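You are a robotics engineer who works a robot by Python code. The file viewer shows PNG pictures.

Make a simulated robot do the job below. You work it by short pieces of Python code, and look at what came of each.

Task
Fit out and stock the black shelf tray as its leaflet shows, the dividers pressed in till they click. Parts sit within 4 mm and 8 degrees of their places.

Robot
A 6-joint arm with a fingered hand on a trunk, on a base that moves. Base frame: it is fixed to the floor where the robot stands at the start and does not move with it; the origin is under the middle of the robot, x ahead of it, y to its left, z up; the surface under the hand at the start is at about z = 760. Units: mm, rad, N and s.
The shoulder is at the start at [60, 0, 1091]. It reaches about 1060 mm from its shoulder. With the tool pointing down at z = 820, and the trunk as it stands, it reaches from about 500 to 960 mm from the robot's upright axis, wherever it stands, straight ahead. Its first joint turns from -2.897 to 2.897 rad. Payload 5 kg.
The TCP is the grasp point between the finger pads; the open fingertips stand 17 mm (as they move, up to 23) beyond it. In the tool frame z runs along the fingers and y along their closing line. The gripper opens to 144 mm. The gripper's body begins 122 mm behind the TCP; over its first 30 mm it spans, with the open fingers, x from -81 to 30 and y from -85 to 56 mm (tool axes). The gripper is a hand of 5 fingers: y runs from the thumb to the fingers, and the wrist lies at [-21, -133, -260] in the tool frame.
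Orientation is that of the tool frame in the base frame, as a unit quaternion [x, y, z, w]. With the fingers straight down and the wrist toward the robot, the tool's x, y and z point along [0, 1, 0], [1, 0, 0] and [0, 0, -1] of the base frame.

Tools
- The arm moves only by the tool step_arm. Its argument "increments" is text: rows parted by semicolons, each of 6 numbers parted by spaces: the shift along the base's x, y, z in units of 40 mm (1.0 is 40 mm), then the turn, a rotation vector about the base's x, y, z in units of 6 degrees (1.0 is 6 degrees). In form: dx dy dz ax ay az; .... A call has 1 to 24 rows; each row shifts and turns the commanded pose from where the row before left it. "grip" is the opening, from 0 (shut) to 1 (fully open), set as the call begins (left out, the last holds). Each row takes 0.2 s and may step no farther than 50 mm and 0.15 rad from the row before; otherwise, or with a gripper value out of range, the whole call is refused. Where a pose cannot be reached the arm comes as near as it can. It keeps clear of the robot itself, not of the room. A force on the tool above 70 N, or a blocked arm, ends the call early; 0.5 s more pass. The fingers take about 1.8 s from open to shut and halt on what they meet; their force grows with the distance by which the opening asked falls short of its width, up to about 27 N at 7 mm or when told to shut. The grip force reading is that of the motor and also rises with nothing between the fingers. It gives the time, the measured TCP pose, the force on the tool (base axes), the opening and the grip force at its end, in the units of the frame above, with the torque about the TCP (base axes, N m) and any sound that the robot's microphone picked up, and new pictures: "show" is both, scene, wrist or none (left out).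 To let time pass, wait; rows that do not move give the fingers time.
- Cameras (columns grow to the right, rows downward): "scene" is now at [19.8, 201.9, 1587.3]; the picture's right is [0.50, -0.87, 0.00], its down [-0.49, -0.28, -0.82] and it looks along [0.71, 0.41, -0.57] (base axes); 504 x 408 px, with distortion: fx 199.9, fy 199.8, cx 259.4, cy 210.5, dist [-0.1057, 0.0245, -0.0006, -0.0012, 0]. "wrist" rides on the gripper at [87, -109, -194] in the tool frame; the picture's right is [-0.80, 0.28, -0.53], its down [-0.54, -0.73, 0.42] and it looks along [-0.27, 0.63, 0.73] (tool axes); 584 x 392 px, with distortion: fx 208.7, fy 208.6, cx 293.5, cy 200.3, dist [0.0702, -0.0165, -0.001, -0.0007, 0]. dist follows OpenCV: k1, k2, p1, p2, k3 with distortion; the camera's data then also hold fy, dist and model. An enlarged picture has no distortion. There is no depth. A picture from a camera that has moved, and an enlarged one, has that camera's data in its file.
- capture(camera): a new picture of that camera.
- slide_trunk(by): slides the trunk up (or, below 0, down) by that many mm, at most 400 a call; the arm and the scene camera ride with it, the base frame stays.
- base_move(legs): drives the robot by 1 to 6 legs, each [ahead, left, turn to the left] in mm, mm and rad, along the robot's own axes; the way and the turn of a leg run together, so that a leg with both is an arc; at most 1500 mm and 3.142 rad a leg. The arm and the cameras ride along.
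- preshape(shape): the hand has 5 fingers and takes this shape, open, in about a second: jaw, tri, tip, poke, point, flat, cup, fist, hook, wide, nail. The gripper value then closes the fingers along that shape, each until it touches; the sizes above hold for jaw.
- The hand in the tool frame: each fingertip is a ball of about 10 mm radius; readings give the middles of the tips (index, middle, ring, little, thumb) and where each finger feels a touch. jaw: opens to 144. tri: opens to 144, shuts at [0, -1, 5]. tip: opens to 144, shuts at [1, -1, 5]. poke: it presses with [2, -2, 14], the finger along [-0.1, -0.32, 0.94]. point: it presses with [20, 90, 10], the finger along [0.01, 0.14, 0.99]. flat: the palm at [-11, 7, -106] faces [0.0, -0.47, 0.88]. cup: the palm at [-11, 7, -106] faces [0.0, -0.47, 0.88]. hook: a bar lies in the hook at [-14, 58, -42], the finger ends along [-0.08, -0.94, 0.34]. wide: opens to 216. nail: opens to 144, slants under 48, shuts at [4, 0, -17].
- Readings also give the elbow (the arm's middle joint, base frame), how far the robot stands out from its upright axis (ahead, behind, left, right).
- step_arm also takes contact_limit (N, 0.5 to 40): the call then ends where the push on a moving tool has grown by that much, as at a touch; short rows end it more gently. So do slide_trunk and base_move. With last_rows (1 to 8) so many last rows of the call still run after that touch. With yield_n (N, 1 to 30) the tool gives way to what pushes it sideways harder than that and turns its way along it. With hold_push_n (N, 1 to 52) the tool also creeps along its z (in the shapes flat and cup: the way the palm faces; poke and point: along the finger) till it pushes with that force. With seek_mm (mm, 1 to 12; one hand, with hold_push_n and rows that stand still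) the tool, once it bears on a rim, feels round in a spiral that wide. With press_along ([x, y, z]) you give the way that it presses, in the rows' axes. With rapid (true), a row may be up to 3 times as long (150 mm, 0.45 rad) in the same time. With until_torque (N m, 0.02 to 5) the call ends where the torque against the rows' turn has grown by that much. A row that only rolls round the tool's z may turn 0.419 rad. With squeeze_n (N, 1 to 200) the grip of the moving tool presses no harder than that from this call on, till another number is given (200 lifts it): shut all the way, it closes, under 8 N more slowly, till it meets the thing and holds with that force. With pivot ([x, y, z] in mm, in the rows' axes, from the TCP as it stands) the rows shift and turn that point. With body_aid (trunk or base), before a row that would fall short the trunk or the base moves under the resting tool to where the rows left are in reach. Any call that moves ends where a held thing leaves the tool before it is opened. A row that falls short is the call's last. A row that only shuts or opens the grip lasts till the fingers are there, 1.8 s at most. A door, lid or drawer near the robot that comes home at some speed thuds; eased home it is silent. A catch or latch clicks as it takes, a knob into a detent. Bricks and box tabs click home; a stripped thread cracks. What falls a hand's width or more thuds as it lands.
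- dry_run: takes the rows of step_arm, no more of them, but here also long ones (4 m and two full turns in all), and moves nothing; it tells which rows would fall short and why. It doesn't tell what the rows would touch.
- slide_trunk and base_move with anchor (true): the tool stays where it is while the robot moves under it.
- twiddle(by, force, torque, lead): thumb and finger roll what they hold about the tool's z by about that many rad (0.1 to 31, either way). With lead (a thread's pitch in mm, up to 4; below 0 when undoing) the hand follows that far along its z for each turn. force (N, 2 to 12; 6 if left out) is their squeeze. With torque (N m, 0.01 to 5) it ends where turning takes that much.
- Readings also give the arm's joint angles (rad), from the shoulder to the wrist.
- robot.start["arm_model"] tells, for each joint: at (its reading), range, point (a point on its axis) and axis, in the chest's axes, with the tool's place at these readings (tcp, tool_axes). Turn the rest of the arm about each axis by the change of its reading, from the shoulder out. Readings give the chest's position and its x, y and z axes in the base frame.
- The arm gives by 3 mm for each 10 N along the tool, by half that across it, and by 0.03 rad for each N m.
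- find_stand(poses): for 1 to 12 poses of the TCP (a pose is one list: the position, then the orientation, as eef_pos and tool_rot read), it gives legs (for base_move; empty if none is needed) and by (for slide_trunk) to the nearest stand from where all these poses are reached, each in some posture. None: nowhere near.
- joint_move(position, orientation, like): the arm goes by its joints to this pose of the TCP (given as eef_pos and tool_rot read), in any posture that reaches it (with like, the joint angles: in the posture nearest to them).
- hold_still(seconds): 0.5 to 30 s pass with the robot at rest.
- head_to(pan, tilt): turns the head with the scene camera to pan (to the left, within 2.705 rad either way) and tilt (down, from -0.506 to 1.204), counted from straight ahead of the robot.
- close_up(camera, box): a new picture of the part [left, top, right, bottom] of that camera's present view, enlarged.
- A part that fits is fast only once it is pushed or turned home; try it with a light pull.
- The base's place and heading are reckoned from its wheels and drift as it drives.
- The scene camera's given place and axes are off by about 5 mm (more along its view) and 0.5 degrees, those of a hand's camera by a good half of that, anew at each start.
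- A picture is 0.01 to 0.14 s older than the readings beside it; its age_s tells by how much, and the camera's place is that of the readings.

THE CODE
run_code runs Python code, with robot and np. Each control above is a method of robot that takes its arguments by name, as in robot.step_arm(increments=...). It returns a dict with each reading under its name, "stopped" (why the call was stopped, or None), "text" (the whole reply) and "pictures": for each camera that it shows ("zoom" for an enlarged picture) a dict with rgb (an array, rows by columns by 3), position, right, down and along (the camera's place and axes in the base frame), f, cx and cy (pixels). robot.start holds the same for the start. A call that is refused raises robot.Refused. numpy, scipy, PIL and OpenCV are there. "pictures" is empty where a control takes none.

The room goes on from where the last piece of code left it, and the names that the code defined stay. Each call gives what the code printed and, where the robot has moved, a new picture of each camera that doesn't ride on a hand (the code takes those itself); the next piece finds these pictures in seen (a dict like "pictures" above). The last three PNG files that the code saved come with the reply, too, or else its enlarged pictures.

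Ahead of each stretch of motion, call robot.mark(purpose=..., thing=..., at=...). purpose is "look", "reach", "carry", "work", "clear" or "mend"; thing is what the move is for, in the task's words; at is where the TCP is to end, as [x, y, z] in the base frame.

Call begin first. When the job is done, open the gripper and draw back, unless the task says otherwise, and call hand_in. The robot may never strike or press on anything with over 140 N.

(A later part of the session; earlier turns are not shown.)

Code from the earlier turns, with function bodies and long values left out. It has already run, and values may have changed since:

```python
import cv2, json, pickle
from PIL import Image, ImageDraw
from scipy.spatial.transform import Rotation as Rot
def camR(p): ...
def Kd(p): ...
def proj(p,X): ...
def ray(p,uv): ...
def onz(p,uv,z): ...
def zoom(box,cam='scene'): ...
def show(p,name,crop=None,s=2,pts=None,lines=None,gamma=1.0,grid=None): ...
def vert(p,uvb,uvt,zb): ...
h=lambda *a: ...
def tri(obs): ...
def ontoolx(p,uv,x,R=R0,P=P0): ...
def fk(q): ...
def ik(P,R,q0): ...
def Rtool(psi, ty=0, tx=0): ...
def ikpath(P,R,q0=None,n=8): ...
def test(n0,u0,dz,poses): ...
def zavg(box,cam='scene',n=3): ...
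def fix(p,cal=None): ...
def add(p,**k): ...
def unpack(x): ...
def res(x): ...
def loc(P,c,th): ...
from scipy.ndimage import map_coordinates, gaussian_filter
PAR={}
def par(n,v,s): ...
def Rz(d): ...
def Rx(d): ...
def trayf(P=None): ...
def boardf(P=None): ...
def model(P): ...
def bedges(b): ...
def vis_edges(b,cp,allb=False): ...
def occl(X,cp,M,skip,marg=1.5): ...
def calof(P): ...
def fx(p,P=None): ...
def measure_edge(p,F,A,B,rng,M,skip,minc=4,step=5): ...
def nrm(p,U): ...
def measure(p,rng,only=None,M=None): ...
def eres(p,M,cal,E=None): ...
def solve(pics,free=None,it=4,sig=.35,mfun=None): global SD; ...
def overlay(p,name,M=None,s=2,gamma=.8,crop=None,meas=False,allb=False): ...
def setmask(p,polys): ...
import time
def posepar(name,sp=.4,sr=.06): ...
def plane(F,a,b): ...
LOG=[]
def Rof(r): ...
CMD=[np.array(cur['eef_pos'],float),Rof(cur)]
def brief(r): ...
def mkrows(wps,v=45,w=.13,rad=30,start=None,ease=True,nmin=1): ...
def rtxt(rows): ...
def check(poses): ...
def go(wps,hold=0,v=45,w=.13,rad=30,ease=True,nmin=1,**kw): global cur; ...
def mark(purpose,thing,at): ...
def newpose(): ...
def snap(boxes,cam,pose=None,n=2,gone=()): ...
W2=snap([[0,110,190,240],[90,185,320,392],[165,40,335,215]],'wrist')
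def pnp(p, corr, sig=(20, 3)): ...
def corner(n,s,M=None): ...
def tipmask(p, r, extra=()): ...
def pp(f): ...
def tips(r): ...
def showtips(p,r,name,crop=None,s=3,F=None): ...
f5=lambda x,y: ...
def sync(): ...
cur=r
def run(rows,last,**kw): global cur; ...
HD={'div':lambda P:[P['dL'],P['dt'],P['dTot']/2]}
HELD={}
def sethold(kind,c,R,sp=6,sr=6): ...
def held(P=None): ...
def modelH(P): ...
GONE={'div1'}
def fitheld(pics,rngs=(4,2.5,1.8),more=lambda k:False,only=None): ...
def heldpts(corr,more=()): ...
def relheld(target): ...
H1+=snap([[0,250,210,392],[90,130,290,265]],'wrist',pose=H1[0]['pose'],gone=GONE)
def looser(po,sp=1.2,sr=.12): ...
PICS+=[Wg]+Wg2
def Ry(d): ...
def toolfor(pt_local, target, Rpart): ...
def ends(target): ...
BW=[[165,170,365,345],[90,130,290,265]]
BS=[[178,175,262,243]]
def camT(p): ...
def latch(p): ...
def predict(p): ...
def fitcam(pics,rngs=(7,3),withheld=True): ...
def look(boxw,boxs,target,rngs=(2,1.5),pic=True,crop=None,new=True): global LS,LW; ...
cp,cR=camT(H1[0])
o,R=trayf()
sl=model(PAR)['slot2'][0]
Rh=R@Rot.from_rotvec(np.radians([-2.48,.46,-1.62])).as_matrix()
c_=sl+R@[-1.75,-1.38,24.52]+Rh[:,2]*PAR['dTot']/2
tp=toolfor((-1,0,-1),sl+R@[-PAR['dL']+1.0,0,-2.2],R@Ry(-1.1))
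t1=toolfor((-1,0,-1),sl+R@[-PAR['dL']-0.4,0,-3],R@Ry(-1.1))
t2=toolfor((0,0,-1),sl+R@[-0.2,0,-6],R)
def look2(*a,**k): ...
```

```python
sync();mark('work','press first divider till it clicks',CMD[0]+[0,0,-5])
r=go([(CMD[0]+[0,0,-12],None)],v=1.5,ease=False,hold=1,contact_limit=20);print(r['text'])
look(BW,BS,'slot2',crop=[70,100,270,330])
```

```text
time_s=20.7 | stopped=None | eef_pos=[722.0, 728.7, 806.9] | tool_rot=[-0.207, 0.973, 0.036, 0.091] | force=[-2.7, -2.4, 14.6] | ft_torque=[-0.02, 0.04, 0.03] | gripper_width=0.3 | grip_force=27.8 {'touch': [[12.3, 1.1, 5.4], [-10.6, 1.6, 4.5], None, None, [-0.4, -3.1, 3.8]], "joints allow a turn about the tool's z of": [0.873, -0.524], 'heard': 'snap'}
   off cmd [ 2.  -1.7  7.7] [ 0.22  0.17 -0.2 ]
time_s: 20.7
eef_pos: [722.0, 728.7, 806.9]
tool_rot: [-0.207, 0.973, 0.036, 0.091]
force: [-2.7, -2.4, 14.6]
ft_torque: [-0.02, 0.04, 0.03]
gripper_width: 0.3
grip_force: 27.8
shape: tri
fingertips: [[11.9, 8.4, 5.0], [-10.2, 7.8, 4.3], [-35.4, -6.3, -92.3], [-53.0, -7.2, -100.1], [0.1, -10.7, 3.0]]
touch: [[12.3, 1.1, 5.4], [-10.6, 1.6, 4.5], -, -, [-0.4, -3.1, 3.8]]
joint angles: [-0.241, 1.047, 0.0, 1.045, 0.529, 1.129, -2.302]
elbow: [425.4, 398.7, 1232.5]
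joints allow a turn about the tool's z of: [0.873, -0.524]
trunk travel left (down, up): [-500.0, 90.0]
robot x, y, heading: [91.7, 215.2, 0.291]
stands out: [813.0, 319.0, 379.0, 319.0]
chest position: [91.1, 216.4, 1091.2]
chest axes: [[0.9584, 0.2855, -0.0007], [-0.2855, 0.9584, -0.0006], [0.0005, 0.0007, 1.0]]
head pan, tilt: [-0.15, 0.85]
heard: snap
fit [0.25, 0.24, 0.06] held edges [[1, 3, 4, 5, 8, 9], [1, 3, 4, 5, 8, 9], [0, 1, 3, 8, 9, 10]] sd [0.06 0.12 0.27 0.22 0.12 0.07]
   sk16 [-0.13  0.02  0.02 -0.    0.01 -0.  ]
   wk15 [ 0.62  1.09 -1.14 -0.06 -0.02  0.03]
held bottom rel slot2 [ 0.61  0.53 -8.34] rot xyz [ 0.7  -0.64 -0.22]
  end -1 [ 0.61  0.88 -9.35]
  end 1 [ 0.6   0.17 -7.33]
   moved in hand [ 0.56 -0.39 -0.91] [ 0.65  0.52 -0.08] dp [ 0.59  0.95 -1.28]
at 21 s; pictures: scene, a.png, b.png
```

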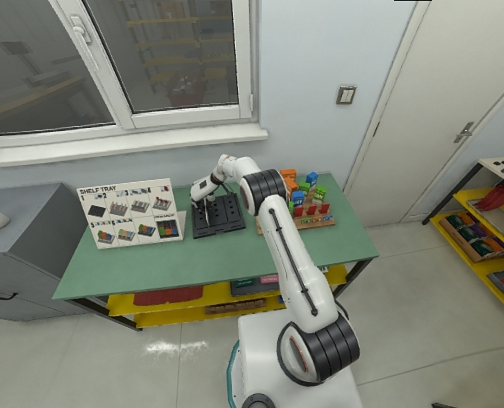

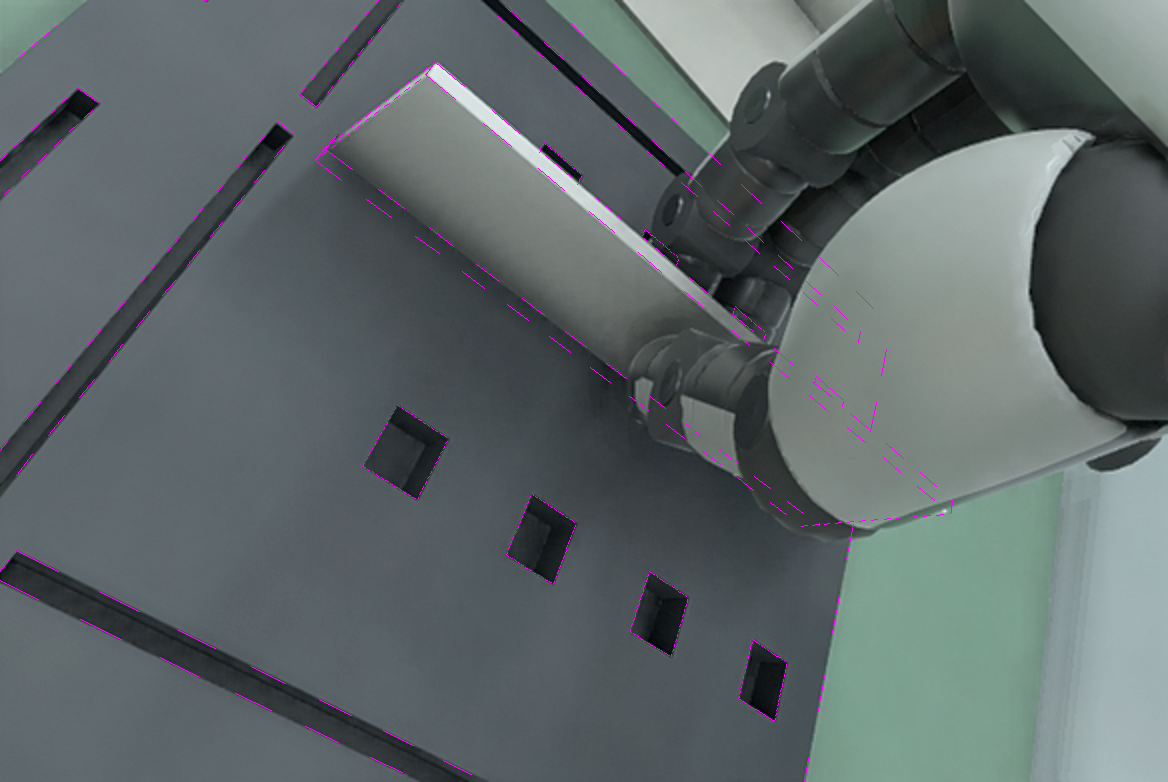

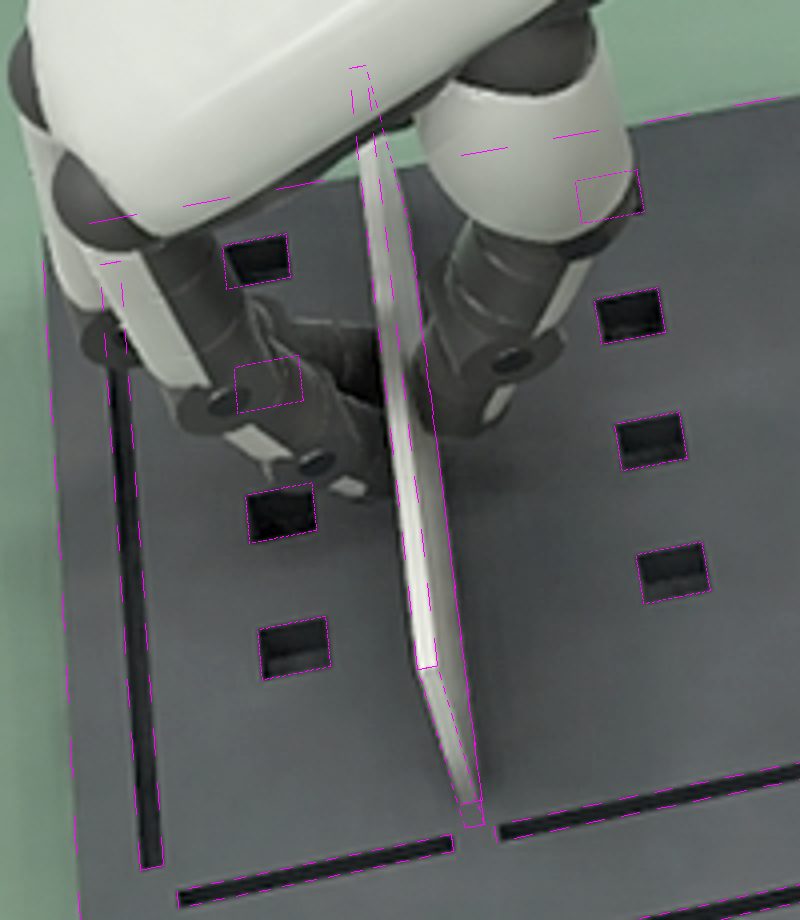

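```python
mark('work','light pull on first divider',np.array(cur['eef_pos'])+[0,0,2])
r=go([(CMD[0]+[0,0,8],None)],v=2.7,ease=False,hold=2)
look(BW,BS,'slot2',pic=False)
```

```text
time_s=21.8 | stopped=None | eef_pos=[721.9, 728.6, 807.4] | tool_rot=[-0.209, 0.973, 0.036, 0.09] | force=[0.7, -0.2, 1.3] | ft_torque=[0.0, 0.0, 0.02] | gripper_width=0.2 | grip_force=26.9 {'mean force': [0.18, -0.86, 1.11], 'touch': [[11.8, 0.8, 5.1], [-10.9, 0.6, 5.5], None, None, [0.0, -2.9, 3.7]], "joints allow a turn about the tool's z of": [1.047, -0.524]}
   off cmd [ 1.9 -1.8  0.2] [0.18 0.27 0.03]
fit [0.24, 0.23, 0.06] held edges [[1, 3, 4, 5, 8, 9], [1, 3, 4, 5, 8, 9], [0, 1, 3, 8, 9, 10]] sd [0.06 0.12 0.26 0.22 0.12 0.07]
   wk17 [ 0.3   0.52 -0.57 -0.01 -0.05  0.04]
   sk18 [-0.16  0.01  0.03 -0.    0.01  0.  ]
held bottom rel slot2 [ 0.56  0.54 -8.35] rot xyz [ 0.73 -0.61 -0.2 ]
  end -1 [ 0.57  0.87 -9.31]
  end 1 [ 0.56  0.22 -7.39]
   moved in hand [-0.24  0.25  0.47] [ 0.18 -0.18 -0.02] dp [ 0.33  0.52 -0.55]
at 22 s; pictures: scene, 134_zoom.png, 135_zoom.png, 136_zoom.png
```

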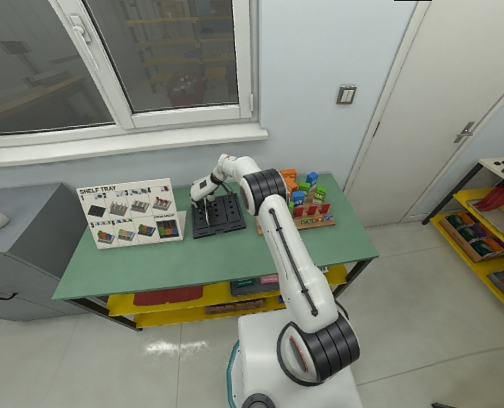

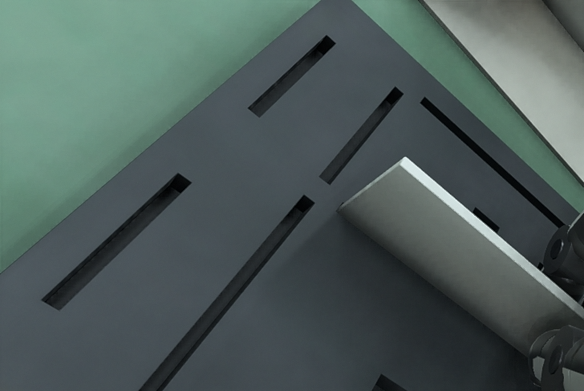

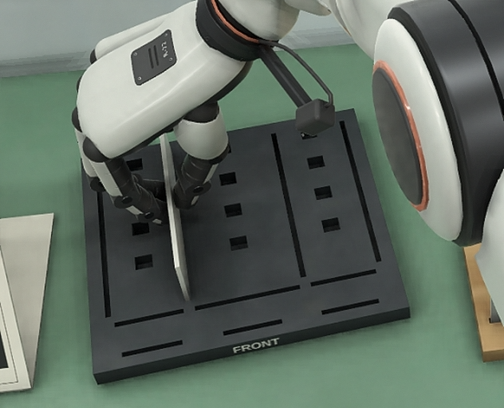

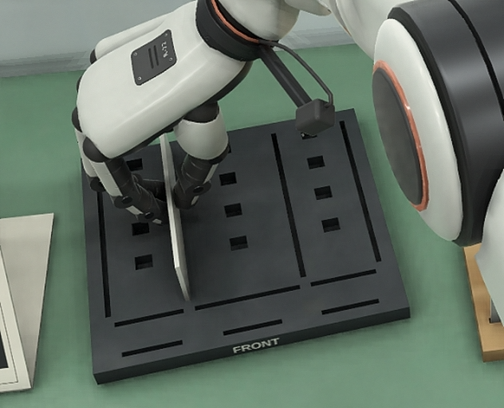

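```python
r=go([(CMD[0]+[0,0,3],None)],v=3,ease=False,hold=2)
look(BW,BS,'slot2',pic=False);Image.new('RGB',(8,8)).save('z.png')
```

```text
time_s=22.5 | stopped=None | eef_pos=[722.4, 729.7, 807.4] | tool_rot=[-0.209, 0.973, 0.035, 0.09] | force=[2.0, 2.1, -5.0] | ft_torque=[0.06, 0.01, 0.04] | gripper_width=0.1 | grip_force=27.4 {'mean force': [1.96, 1.39, -4.75], 'touch': [[11.8, 0.6, 4.4], [-8.7, 0.9, 5.3], None, None, [1.1, -3.6, 4.0]], "joints allow a turn about the tool's z of": [1.047, -0.524]}
   off cmd [ 2.4 -0.7 -2.8] [0.06 0.25 0.02]
fit [0.23, 0.22, 0.06] held edges [[1, 3, 4, 5, 8, 9], [1, 3, 4, 5, 8, 9], [0, 1, 3, 8, 9, 10]] sd [0.06 0.12 0.26 0.22 0.12 0.07]
   sk20 [-0.18  0.    0.01 -0.    0.01  0.  ]
   wk19 [ 0.29  0.52 -0.48 -0.02 -0.05  0.04]
held bottom rel slot2 [ 0.54  0.55 -8.46] rot xyz [ 0.73 -0.54 -0.21]
  end -1 [ 0.54  0.88 -9.32]
  end 1 [ 0.53  0.22 -7.61]
   moved in hand [-0.42  0.03  0.22] [ 0.04  0.03 -0.03] dp [ 0.31  0.52 -0.48]
at 23 s; pictures: scene, z.png
```

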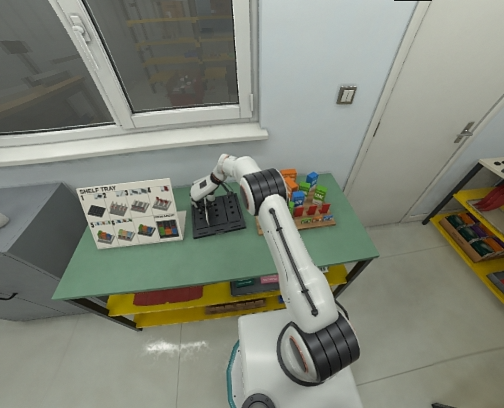

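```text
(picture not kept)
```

```python
def repack(p):
    out=p['meas']
    if out:
        p['mr']=nrm(p,np.vstack([m[2] for m in out])); p['mi']=np.concatenate([[i]*len(m[2]) for i,m in enumerate(out)]); p['mw']=np.concatenate([[1/np.sqrt(1+len(m[2])/3)]*len(m[2]) for m in out])
def strip(p,f=lambda n,k:n=='held'):
    p['meas']=[m for m in p['meas'] if not f(m[0],m[1])];repack(p);return p
PICS+=[strip(p) for p in H1+LW[:1]]
for p in PICS:
    if p['cam']=='w' and p['stand']==1: p['sg']=1.5
for po in('w0','w1',W2[0]['pose']): looser(po,.8,.08)
def gsolve():
    poses={p['pose'] for p in PICS}
    return solve(PICS,free=lambda k:(k.startswith('p_') and k[2:-2] in poses) or (not k.startswith('p_') and not(k[0]=='H' and len(k)==2) and k!='dTot' and not k.startswith('L_')))
t0=time.time();print(gsolve(),time.time()-t0)
pp(lambda k:k in('w0','w1','w2','w3','w4','w5','s0','s1','s2','s3','s4','s5','tx','ty','tz','tth','bn','bu','bth','dL','dH','sa0','sa1','sw','tW','hs'))
for po in sorted({p['pose'] for p in PICS}): print(po,calof(PAR)['p_'+po])
model0=model
PLACED={}
for i in range(4): par(f'L_d{i+1}',0,8)
def model(P):
    M=model0(P);o,R=boardf(P)
    for i in range(4):
        l=P[f'L_d{i+1}'];L=Rx(l+P[f'd{i+1}lean']);M[f'div{i+1}']=(o+R@(np.array([P['dn'],P['du']-i*P['ds'],-4])+L@[0,0,P['dH']/2+4]),R@L,np.array([P['dL'],P['dt'],P['dH']/2]),'plate')
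    for n,(t,c,hd,kind) in PLACED.items(): M[n]=(M[t][0]+M[t][1]@np.array(c,float),M[t][1],np.array(hd,float),kind)
    return M
PLACED['D2']=('slot2',[0,0,22.8],[PAR['dL'],2,22.8],'plate')
VB=snap([[244,170,328,238]],'scene',gone=GONE)[0];tipmask(VB,cur)
show(VB,'b');PAR['L_d2']=8;overlay(VB,'a')
```

```text
[0.09, 0.19, 0.2, 0.1, 0.1, 0.07, 0.11, 0.09, 0.09, 0.17, 0.1, 0.12, 0.07, 0.09, 0.13, 0.2, 0.11, 0.1, 0.2, 0.11, 0.12] 6.378425359725952
s0=1.39(1.13), s1=-5.22(1.54), s2=-2.03(1.89), s3=-0.17(0.04), s4=-0.12(0.09), s5=-0.11(0.08), w0=-2.32(1.39), w1=1.19(0.84), w2=-1.57(1.69), w3=0.15(0.08), w4=0.02(0.06), w5=0.28(0.08), tx=720.03(0.76), ty=676.37(0.80), tz=772.50(2.37), tth=22.94(0.11), tW=130.64(0.23), sa0=-70.55(0.16), sa1=110.87(0.40), sw=4.70(0.05), hs=40.22(0.08), bn=886.32(0.88), bu=37.26(0.82), bth=16.79(0.11), dL=90.45(0.19), dH=45.02(0.15)
s0 [ 0.11 -0.06  0.13  0.02  0.   -0.01]
s1 [ 0.14  0.   -0.14  0.01  0.   -0.01]
sk3 [-0.21  0.08  0.07 -0.02 -0.    0.02]
w0 [-0.49  0.17  1.08  0.04  0.04  0.01]
w1 [ 0.44 -0.1   0.18 -0.05  0.06  0.04]
wk19 [ 0.46  0.23 -0.23  0.03 -0.02  0.03]
wk2 [-0.04 -0.14 -0.12  0.04  0.05  0.  ]
wk4 [ 0.45 -1.01 -1.05  0.05 -0.09 -0.06]
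wk7 [-0.8   0.66 -1.8   0.05 -0.01 -0.02]
at 23 s; pictures: b.png, a.png
```

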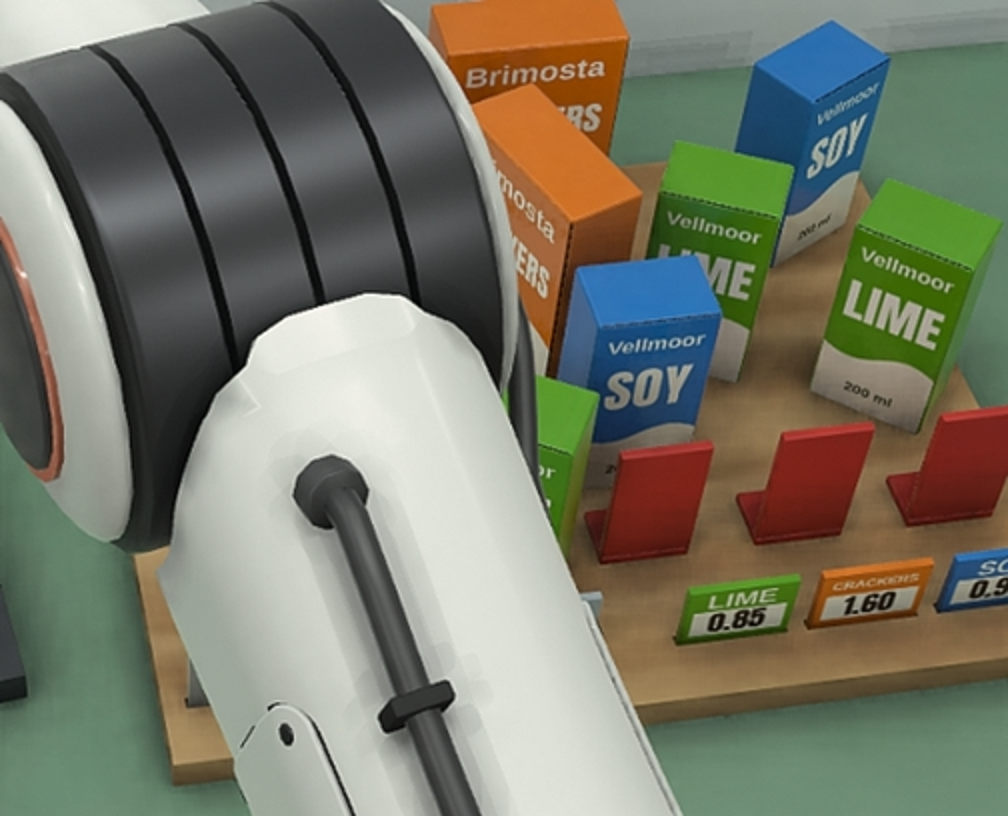

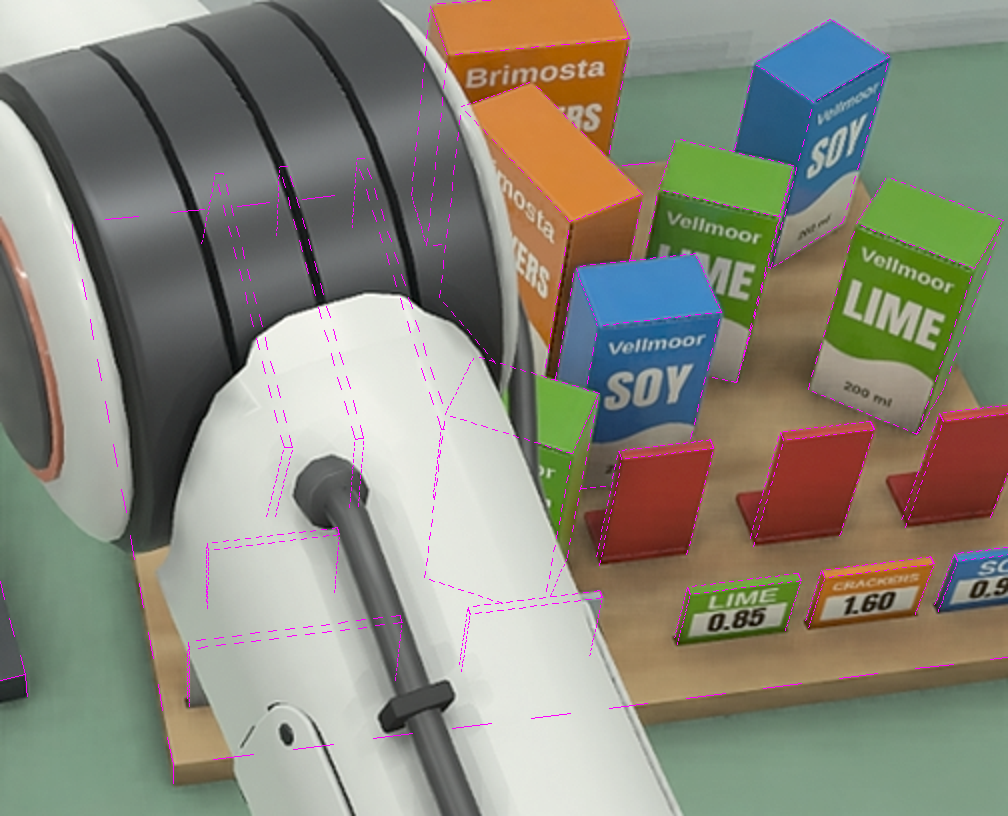

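```python
TRUE=[CMD[0]+[1,-.9,0],CMD[1].copy()];ERR=[]
def bias():
    return np.mean(ERR[-8:],0) if ERR else np.zeros(6)
def start(mode):
    if mode=='meas': return [np.array(cur['eef_pos'],float),Rof(cur)]
    if mode=='cmd': return [TRUE[0].copy(),TRUE[1].copy()]
    b=bias();return [TRUE[0]+b[:3],Rot.from_rotvec(np.radians(b[3:])).as_matrix()@TRUE[1]]
def mv(segs,mode='bias',hold=1,chk=False,**kw):
    # segs: list of (waypoints, options)
    global cur
    s=start(mode);s0=[s[0].copy(),s[1].copy()];rows=[];poses=[]
    for wps,op in segs:
        r_,p_=mkrows(wps,start=s,**op);rows+=r_;poses+=p_;s=list(p_[-1])
    rows+=[np.zeros(6)]*hold;assert len(rows)<=24,len(rows)
    if chk: assert check(poses)<.5
    r=robot.step_arm(increments=rtxt(rows),**kw);cur=r;LOG.append(r)
    if r['stopped']:
        b=bias();TRUE[0]=np.array(r['eef_pos'])-b[:3];TRUE[1]=Rot.from_rotvec(-np.radians(b[3:])).as_matrix()@Rof(r)
    else:
        TRUE[0]=TRUE[0]+s[0]-s0[0];TRUE[1]=s[1]@s0[1].T@TRUE[1]
    e=np.r_[np.array(r['eef_pos'])-TRUE[0],np.degrees(Rot.from_matrix(Rof(r)@TRUE[1].T).as_rotvec())]
    if not r['stopped'] and np.linalg.norm(r['force'])<1.8: ERR.append(e)
    brief(r);print('   off target',np.array(r['eef_pos'])-s[0],np.degrees(Rot.from_matrix(Rof(r)@s[1].T).as_rotvec()),'err',e,len(rows),'rows')
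    return r
def brief(r):
    s=f"t={r['time_s']} stop={r['stopped']} pos={r['eef_pos']} F={r['force']} T={r['ft_torque']} w={r['gripper_width']} gf={r['grip_force']}"
    for k in r:
        if k not in('stopped','text','time_s','eef_pos','tool_rot','force','ft_torque','gripper_width','grip_force','shape','fingertips','joint angles','elbow','trunk travel left (down, up)','robot x, y, heading','stands out','chest position','chest axes','head pan, tilt','pictures',"joints allow a turn about the tool's z of"): s+=f' {k}={r[k]}'
    print(s)
def divtop(i,da=0,db=1):
    o,R=boardf();return o+R@[PAR['dn']+da,PAR['du']-(i-1)*PAR['ds']+db,PAR['dH']]
UP=np.array([0,0,1.])
Rg=Rtool(PAR['bth']+90,-10);top=divtop(2,15);P=start('bias')[0]
mark('clear','first divider',P+40*UP)
mv([([(P+1*UP,None)],dict(v=2,ease=False)),([(P+42*UP,None)],dict(v=20,ease=False))],grip=0.10,hold=0) if False else None
mark('reach','second divider',top-6*UP)
r=mv([([(P+.5*UP,None)],dict(v=2,ease=False)),([(P+56*UP,None),(top+52*UP,Rg),(top+28*UP,Rg)],dict(v=40,rad=20))],grip=0.10,chk=True)
def lookb(boxw,boxs,free=lambda k:False,pic=True,rngs=(6,3,2)):
    global LW,LS
    LW=snap(boxw,'wrist',gone=GONE);LS=snap(boxs,'scene',gone=GONE) if boxs else []
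    po=LW[0]['pose'];looser(po);poses={p['pose'] for p in LW+LS}
    for p in LW+LS: tipmask(p,cur)
    for rng in rngs:
        for p in LW+LS: measure(p,rng,only=(lambda n:n[:3]!='div') if rng>4 else None)
        e=solve(LW+LS,free=lambda k:(k.startswith('p_') and k[2:-2] in poses) or (rng<=4 and free(k)),it=2)
    p=LW[0];R=camR(p);n0=np.array(p['position']);d=calof(PAR)['p_'+po]
    dp=d[:3]+np.cross(np.radians(d[3:]),np.array(cur['eef_pos'])-n0);print('fit',e,d,'dp',dp);HELD['dp']=dp
    if pic:
        overlay(LW[0],'a')
        if LS: overlay(LS[0],'b')
    return dp
dp=lookb([[130,180,350,380],[0,110,190,260],[165,40,335,215]],[[244,170,328,238]],free=lambda k:k in('L_d2','L_d3','L_d4'));pp(lambda k:k[:2]=='L_')
```

```text
ik err 0.0 min [-0.24  0.94  0.84  0.26  1.13 -2.5 ] max [ 0.18  1.1   1.09  0.52  1.51 -2.26] step [0.05 0.05 0.07 0.04 0.06 0.04]
t=27.8 stop=None pos=[859.1, 445.9, 842.8] F=[-1.2, -0.2, 0.8] T=[-0.02, 0.01, 0.01] w=16.8 gf=0.1
   off target [-0.19 -0.69 -0.69] [0.3  0.41 0.22] err [-0.19 -0.69 -0.69  0.3   0.41  0.22] 13 rows
fit [0.14, 0.17, 0.13, 0.1] [-0.44 -0.91  0.61 -0.01 -0.02 -0.06] dp [-0.21 -1.02  0.63]
L_d1=0.00(0.00), L_d2=6.67(0.05), L_d3=-0.15(0.05), L_d4=-0.14(0.07)
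at 28 s; pictures: scene, a.png, b.png
```

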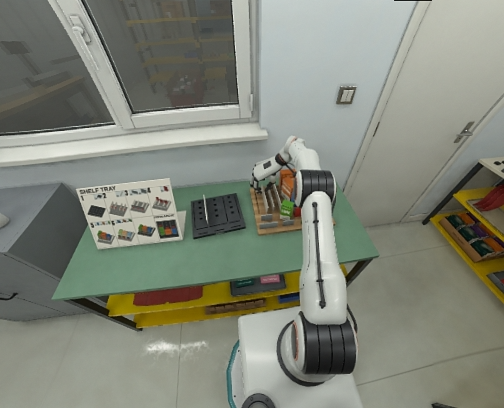

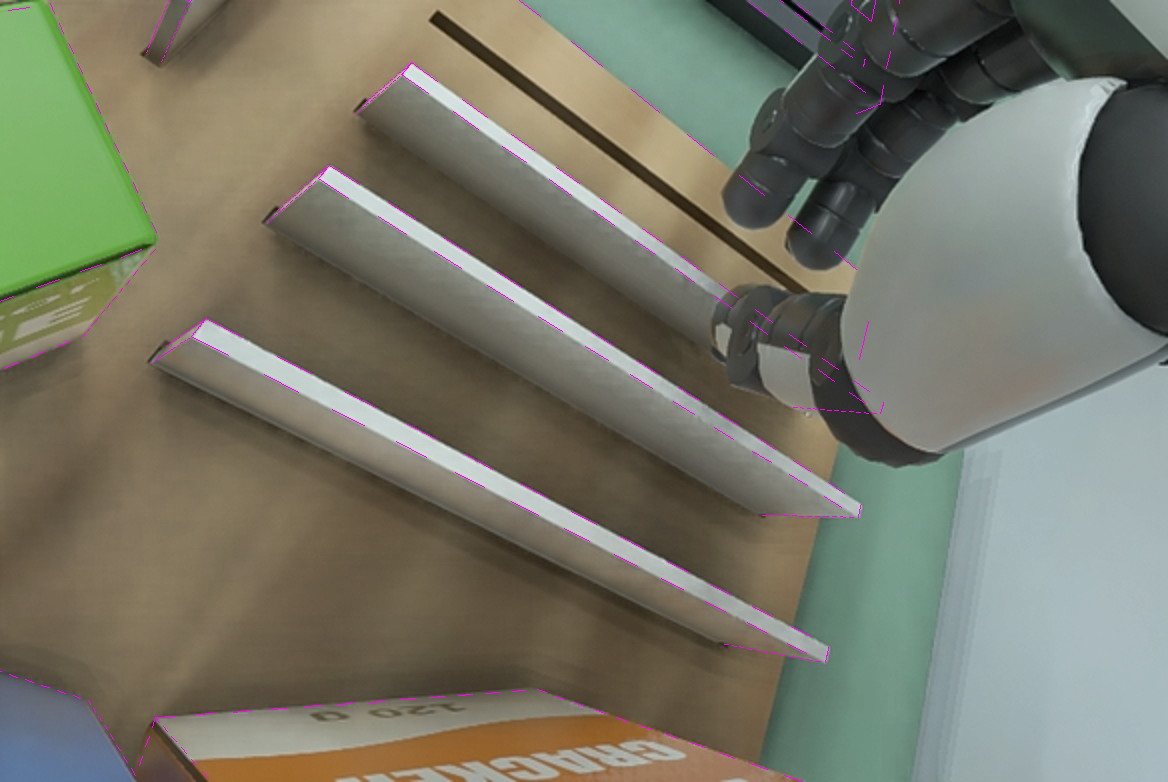

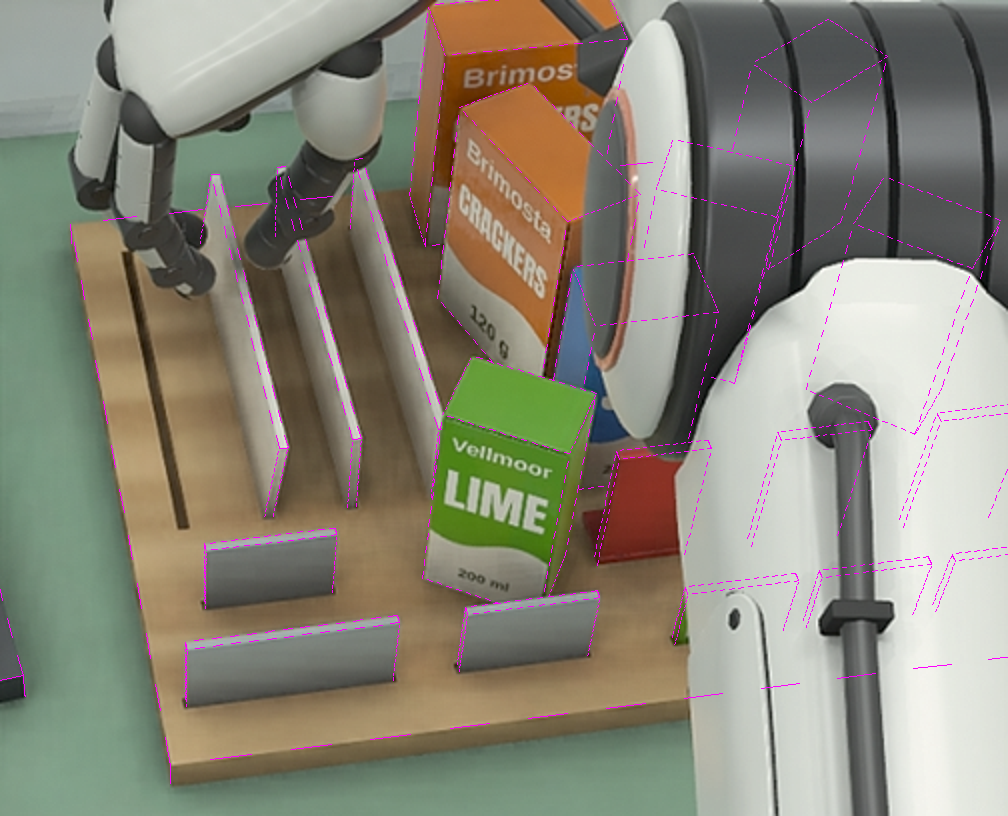

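```python
G=top-6*UP-dp
mark('reach','second divider',G)
mv([([(G,Rg)],dict(v=14))],mode='meas',hold=0)
def close(grip=0.0,**kw):
    global cur
    cur=robot.step_arm(increments='0 0 0 0 0 0',grip=grip,**kw);brief(cur);return cur
close()
def grabbed(name,kind,c,Rp,boxw,boxs,rngs=(4,2.5,1.6),crop=None):
    global LW,LS
    GONE.add(name)
    LW=snap(boxw,'wrist',gone=GONE);LS=snap(boxs,'scene',gone=GONE) if boxs else []
    po=LW[0]['pose'];looser(po)
    for i in range(3): PAR[f'p_{po}_{i}']=HELD['dp'][i]
    for p in LW+LS: tipmask(p,cur)
    poses={p['pose'] for p in LW+LS}
    sethold(kind,c,Rp,1.0,2.5)
    for rng in(6,3):
        for p in LW+LS: measure(p,rng,M=modelH(PAR),only=lambda n:n!='held' and n[:3]!='div')
        solve(LW+LS,free=lambda k:k.startswith('p_') and k[2:-2] in poses,it=2)
    fitheld(LW+LS,rngs);latch(LW[0]);b=held()
    print('held moved',Rp.T@(b[0]-c),np.degrees(Rot.from_matrix(Rp.T@b[1]).as_rotvec()),'in tool',Rof(cur).T@(b[0]-np.array(cur['eef_pos'])-HELD['dp']),'dp',HELD['dp'])
    overlay(LW[0],'a',M=modelH(PAR))
    if LS: overlay(LS[0],'b',M=modelH(PAR),crop=crop,s=2 if crop is None else 4)
def divc(i):
    o,R=boardf();return o+R@[PAR['dn'],PAR['du']-(i-1)*PAR['ds'],PAR['dH']-PAR['dTot']/2],R
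grabbed('div2','div',*divc(2),[[130,170,350,360],[0,110,190,260],[165,40,335,215]],[[244,170,328,238]],crop=[30,40,260,290])
```

```text
t=28.9 stop=None pos=[859.9, 448.3, 808.6] F=[-0.8, -0.3, -0.1] T=[0.02, 0.0, -0.01] w=16.8 gf=0.0
   off target [ 0.4   0.7  -0.26] [-0.3   0.1  -0.31] err [ 0.21  0.01 -0.95 -0.    0.51 -0.08] 4 rows
t=30.3 stop=None pos=[859.9, 448.2, 808.8] F=[0.2, -0.2, -0.2] T=[0.04, -0.01, 0.05] w=0.4 gf=26.8 mean force=[-0.07, 0.05, 0.41] touch=[[11.8, 0.7, 5.5], [-12.3, 0.6, 5.9], None, None, [-0.2, -2.7, 4.2]]
fit [0.2, 0.32, 0.15, 0.16] held edges [[3, 4, 5, 8, 9], [3, 4, 5, 8, 9], [0, 3, 4, 5, 8, 9], [2, 3, 9, 11]] sd [0.06 0.14 0.27 0.2  0.1  0.12]
   sk25 [ 0.08 -0.09 -0.03 -0.   -0.    0.02]
   wk24 [ 0.91 -1.65 -0.67 -0.12 -0.04  0.01]
held moved [-0.23 -1.42  1.07] [ 0.66 -0.25 -0.18] in tool [19.63 -1.56 15.48] dp [ 1.02 -2.02 -0.91]
at 30 s; pictures: scene, a.png, b.png
```

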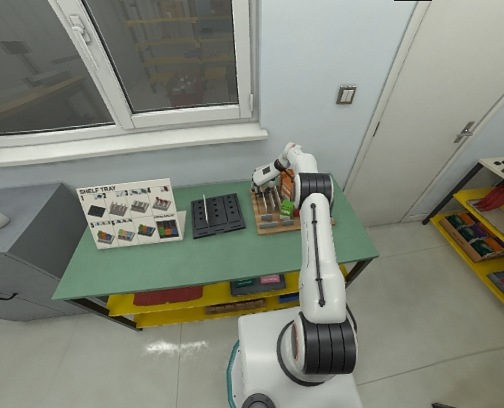

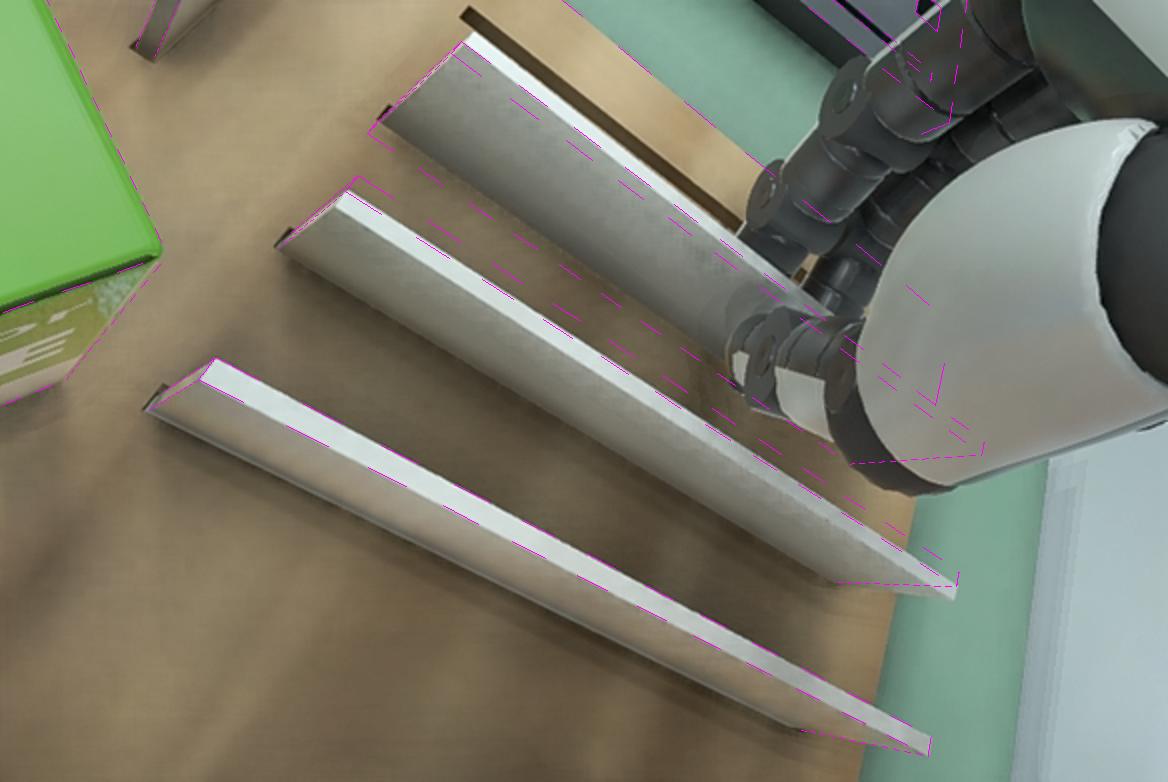

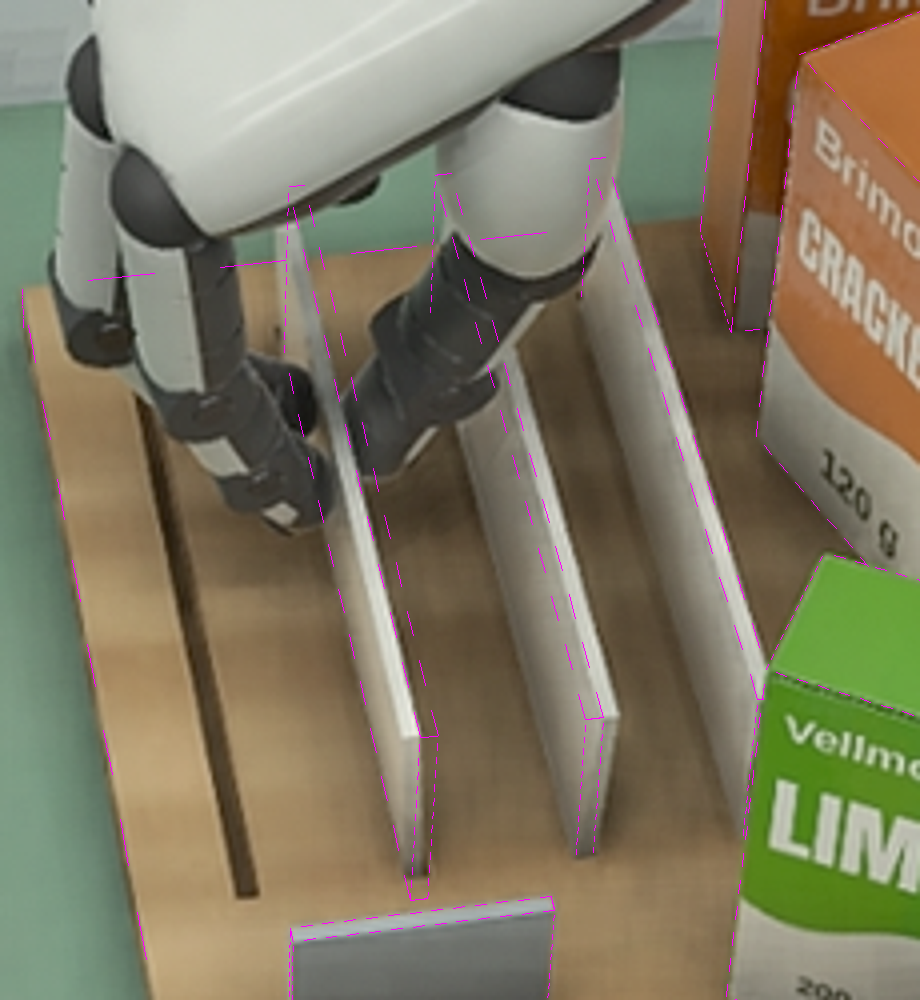

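```python
def occl(X,cp,M,skip,marg=1.5):
    m=np.zeros(len(X),bool)
    for n,b in M.items():
        if n==skip or b[3]=='hole' or (b[3]=='slab' and skip!='held'): continue
        o=(cp-b[0])@b[1]; d=(X-cp)@b[1]; hd=b[2]+(marg if b[3]!='slab' else .7)
        with np.errstate(all='ignore'): t1=(-hd-o)/d;t2=(hd-o)/d
        tn=np.minimum(t1,t2).max(1);tf=np.maximum(t1,t2).min(1)
        m|=(tn<tf)&(tn<1)&(tf>0)
    return m
def seekbox(b0,pics,M,skip,sp=(1.2,1.5,1.0),sr=(3,.6,.8),N=2500,pivot=(0,0,0)):
    # random search for the box pose with the strongest edges; returns box
    rs=np.random.RandomState(0);S=[]
    for p in pics:
        F=fx(p);Mp={k:v for k,v in M.items() if k not in p.get('gone',())}
        if 'gr' not in p:
            im=p['rgb'].astype(np.float32);p['gr']=[np.stack([gaussian_filter(im[...,i],1.0,order=o_) for i in range(3)],-1) for o_ in((0,1),(1,0))]
        A,B=bedges(b0);L=[];Nn=[]
        for k in vis_edges(b0,F['position']):
            ab=proj(F,[A[k],B[k]]);ln=np.linalg.norm(ab[1]-ab[0])
            if ln<3: continue
            t=np.linspace(.05,.95,int(np.clip(ln/12,2,14)));X=A[k]+(B[k]-A[k])*t[:,None];U=proj(F,X);H,W=p['rgb'].shape[:2]
            ok=(U[:,0]>8)&(U[:,0]<W-8)&(U[:,1]>8)&(U[:,1]<H-8)&~occl(X,F['position'],Mp,skip);ui=np.clip(U.round().astype(int),0,[W-1,H-1]);ok&=~p['mask'][ui[:,1],ui[:,0]]
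            d=(ab[1]-ab[0])/ln
            for x in X[ok]: L.append(b0[1].T@(x-b0[0]));Nn.append([-d[1],d[0]])
        if L: S.append((p,F,np.array(L),np.array(Nn)))
    pv=np.array(pivot)*b0[2]
    def score(D):
        Rr=Rot.from_rotvec(np.radians(D[:,3:])).as_matrix();tot=0
        for p,F,L,Nn in S:
            X=b0[0]+(np.einsum('nij,mj->nmi',Rr,L-pv)+pv+D[:,None,:3])@b0[1].T
            c=(X-F['position'])@camR(F).T;u=c[...,0]/c[...,2]*F['f']+F['cx'];v=c[...,1]/c[...,2]*F['f']+F['cy']
            gx,gy=[cv2.remap(g,u.astype(np.float32),v.astype(np.float32),cv2.INTER_LINEAR) for g in p['gr']]
            tot=tot+np.sqrt(np.linalg.norm(gx*Nn[None,:,0,None]+gy*Nn[None,:,1,None],axis=-1)+.5).sum(1)
        return tot
    sg=np.r_[sp,sr];D=rs.randn(N,6)*sg;D[0]=0
    for f in(.4,.2,.1,.05):
        sc=score(D)-.5*((D/sg)**2).sum(1);top=D[np.argsort(-sc)[:25]];D=np.vstack([top,np.repeat(top,40,0)+rs.randn(1000,6)*sg*f])
    d=D[np.argmax(score(D)-.5*((D/sg)**2).sum(1))];Rr=Rot.from_rotvec(np.radians(d[3:])).as_matrix()
    return b0[0]+b0[1]@(d[:3]+pv-Rr@pv),b0[1]@Rr,d
def seekheld(pics,**k):
    if HD[HELD['kind']](PAR)[0]<HD[HELD['kind']](PAR)[1] and not k: k=dict(sp=(1.5,1.2,1.),sr=(1.2,3,1.5))
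    c,Rr,d=seekbox(held(),pics,model(PAR),'held',**k);sethold(HELD['kind'],c,Rr,1.5,1.5);print('seek',d)
def grabbed(name,kind,c,Rp,boxw,boxs,rngs=(2,1.5),crop=None,new=True,pic=True):
    global LW,LS
    GONE.add(name)
    if new:
        LW=snap(boxw,'wrist',gone=GONE);LS=snap(boxs,'scene',gone=GONE) if boxs else []
        po=LW[0]['pose'];looser(po)
        for i in range(3): PAR[f'p_{po}_{i}']=HELD['dp'][i]
        for p in LW+LS: tipmask(p,cur)
    poses={p['pose'] for p in LW+LS}
    sethold(kind,c,Rp,1.0,2.5)
    for p in LW+LS: p['ignore']={'div2','div3','div4'}
    for rng in(6,3):
        for p in LW+LS: measure(p,rng,M=modelH(PAR),only=lambda n:n!='held')
        solve(LW+LS,free=lambda k:k.startswith('p_') and k[2:-2] in poses,it=2)
    seekheld(LW+LS);fitheld(LW+LS,rngs);latch(LW[0]);b=held()
    print('held moved',Rp.T@(b[0]-c),np.degrees(Rot.from_matrix(Rp.T@b[1]).as_rotvec()),'in tool',Rof(cur).T@(b[0]-np.array(cur['eef_pos'])-HELD['dp']),'dp',HELD['dp'])
    if pic:
        overlay(LW[0],'a',M=modelH(PAR))
        if LS: overlay(LS[0],'b',M=modelH(PAR),crop=crop,s=2 if crop is None else 4)
def look(boxw,boxs,target,rngs=(2,1.5),pic=True,crop=None,new=True):
    global LW,LS
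    if new:
        LW=snap(boxw,'wrist',gone=GONE);LS=snap(boxs,'scene',gone=GONE) if boxs else []
        po=LW[0]['pose'];looser(po)
        for i in range(3): PAR[f'p_{po}_{i}']=HELD['dp'][i]*.5
        for p in LW+LS: tipmask(p,cur)
    fitcam(LW+LS);predict(LW[0]);seekheld(LW+LS);fitheld(LW+LS,rngs);relheld(target);old=HELD['inc'];latch(LW[0]);ends(target)
    print('   moved in hand',old[1].T@(HELD['inc'][0]-old[0]),np.degrees(Rot.from_matrix(old[1].T@HELD['inc'][1]).as_rotvec()),'dp',HELD['dp'])
    if pic:
        overlay(LW[0],'a',M=modelH(PAR),gamma=.7)
        if LS: overlay(LS[0],'b',M=modelH(PAR),gamma=.7,crop=crop,s=2 if crop is None else 4)
    else: Image.new('RGB',(8,8)).save('z.png')
PAR['L_d3']=4.5
grabbed('div2','div',*divc(2),None,None,crop=[30,40,260,290],new=False)
```

```text
seek [ 0.56  0.85  0.95 -2.74 -0.19 -0.36]
fit [0.21, 0.27, 0.15, 0.15] held edges [[1, 3, 5, 8, 9], [1, 3, 5, 8, 9], [1, 3, 5, 8, 9], [1, 3, 8, 9, 11]] sd [0.06 0.16 0.24 0.35 0.14 0.08]
   sk25 [ 0.09 -0.06 -0.08 -0.   -0.    0.02]
   wk24 [ 0.88 -1.64 -0.65 -0.12 -0.05  0.01]
held moved [0.34 1.04 1.  ] [-2.46 -0.15 -0.23] in tool [19.1   0.9  15.67] dp [ 1.02 -2.01 -0.87]
at 30 s; pictures: a.png, b.png
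```

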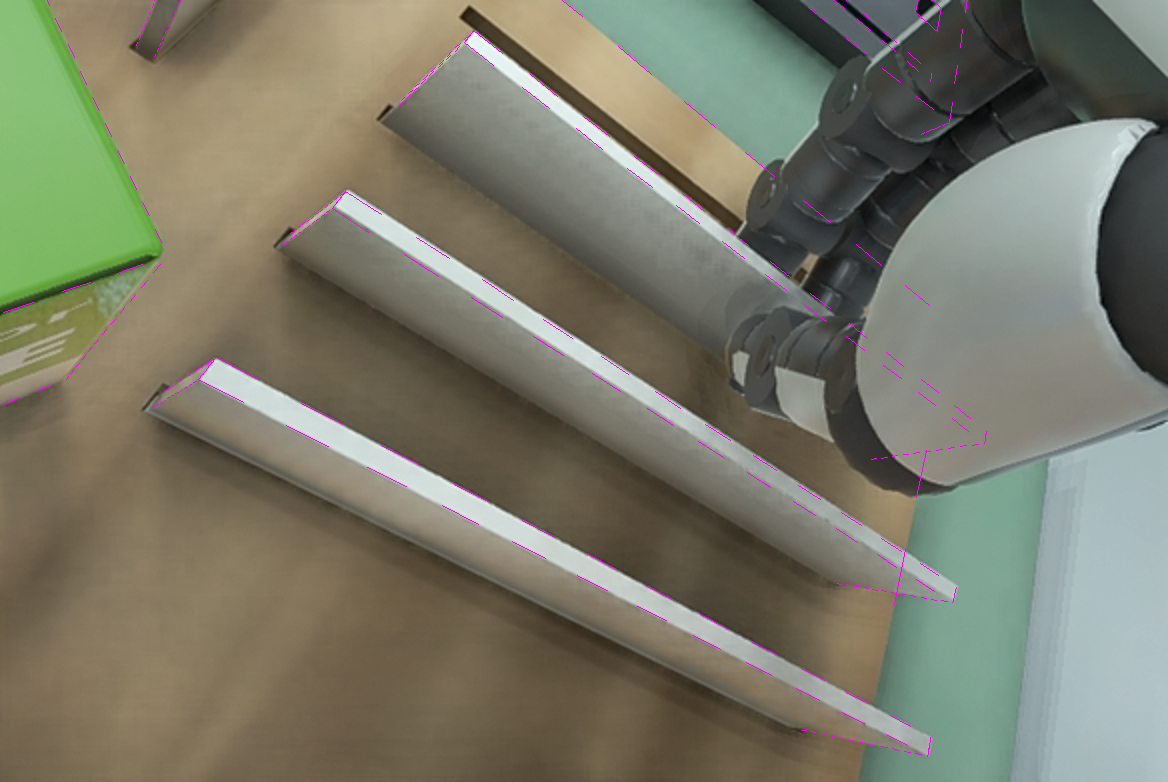

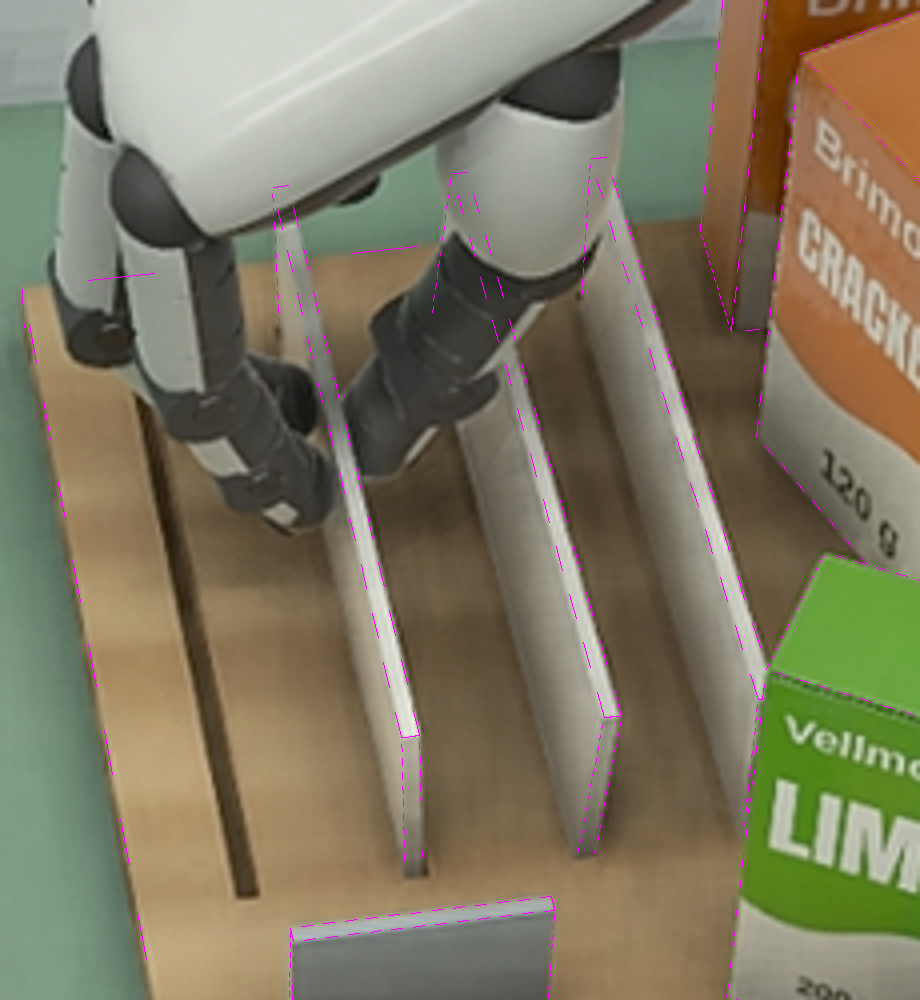

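```python
o,R=trayf();sl=model(PAR)['slot1'][0];HELD['dp']=HELD['dp']*.5
HELD['b']=held()
dp_grab=np.array([1.02,-2.01,-.87])
def toolfor(pt_local,target,Rpart,dpn=None):
    b=HELD['b'];X=b[0]+b[1]@(np.array(pt_local)*b[2]);Rc=Rpart@b[1].T
    return np.array(target)+Rc@(HELD['P']+HELD['dp']-X)-(HELD['dp'] if dpn is None else np.array(dpn)),Rc@HELD['Rt']
HELD['dp']=dp_grab
tp=toolfor((-1,0,-1),sl+R@[-PAR['dL']+1.5,0,6],R@Ry(-1.4)@Rz(.7),dpn=[-.3,.6,-.9]);print(tp[0])
P=start('bias')[0];zc=892
a=np.r_[P[:2],zc-10];b_=np.r_[(tp[0]-R@[0,75,0])[:2],zc];c_=np.r_[(tp[0]-R@[0,27,0])[:2],zc];d_=tp[0]-R@[0,22,0]+6*UP
mark('carry','second divider',tp[0])
mv([([(P+18*UP,None)],dict(v=9,ease=False)),([(a,None),(b_,tp[1]),(c_,tp[1]),(d_,tp[1]),tp],dict(v=34,rad=14))],chk=True)
HELD['dp']=np.array([-.3,.6,-.9])
BS=[[172,170,256,238]]
look(BW,BS,'slot1',crop=[40,60,260,350])
```

```text
[709.18 796.21 827.91]
ik err 0.0 min [-0.33  0.95  0.83  0.24  1.14 -2.5 ] max [ 0.18  1.14  1.01  0.48  1.54 -2.14] step [0.04 0.04 0.05 0.03 0.05 0.05]
t=34.6 stop=None pos=[707.1, 795.6, 828.9] F=[0.5, 0.1, -0.4] T=[-0.02, -0.02, -0.01] w=0.0 gf=26.3 touch=[[12.8, 0.8, 4.9], [-15.2, 0.1, 4.6], None, None, [-1.2, -3.7, 4.0]]
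   off target [-2.08 -0.61  0.99] [ 0.09 -0.05  0.04] err [-2.07 -0.95  0.17  0.19  0.42  0.13] 19 rows
seek [ 0.08  0.04 -0.18 -1.05  0.92 -1.73]
fit [0.15, 0.15, 0.07] held edges [[0, 1, 3, 4, 5, 8, 9], [0, 1, 3, 4, 5, 8, 9], [0, 1, 3, 8, 9, 10]] sd [0.06 0.12 0.22 0.11 0.1  0.07]
   wk26 [-0.35  1.38 -0.72  0.02 -0.04  0.03]
   sk27 [-0.09 -0.16 -0.04 -0.01  0.    0.03]
held bottom rel slot1 [0.53 0.38 7.58] rot xyz [-1.01 -0.56 -1.37]
  end -1 [0.56 2.53 6.68]
  end 1 [ 0.5  -1.78  8.49]
   moved in hand [ 0.29 -0.02 -0.5 ] [-0.97  0.96 -2.06] dp [-0.31  1.46 -0.63]
at 35 s; pictures: scene, a.png, b.png
```

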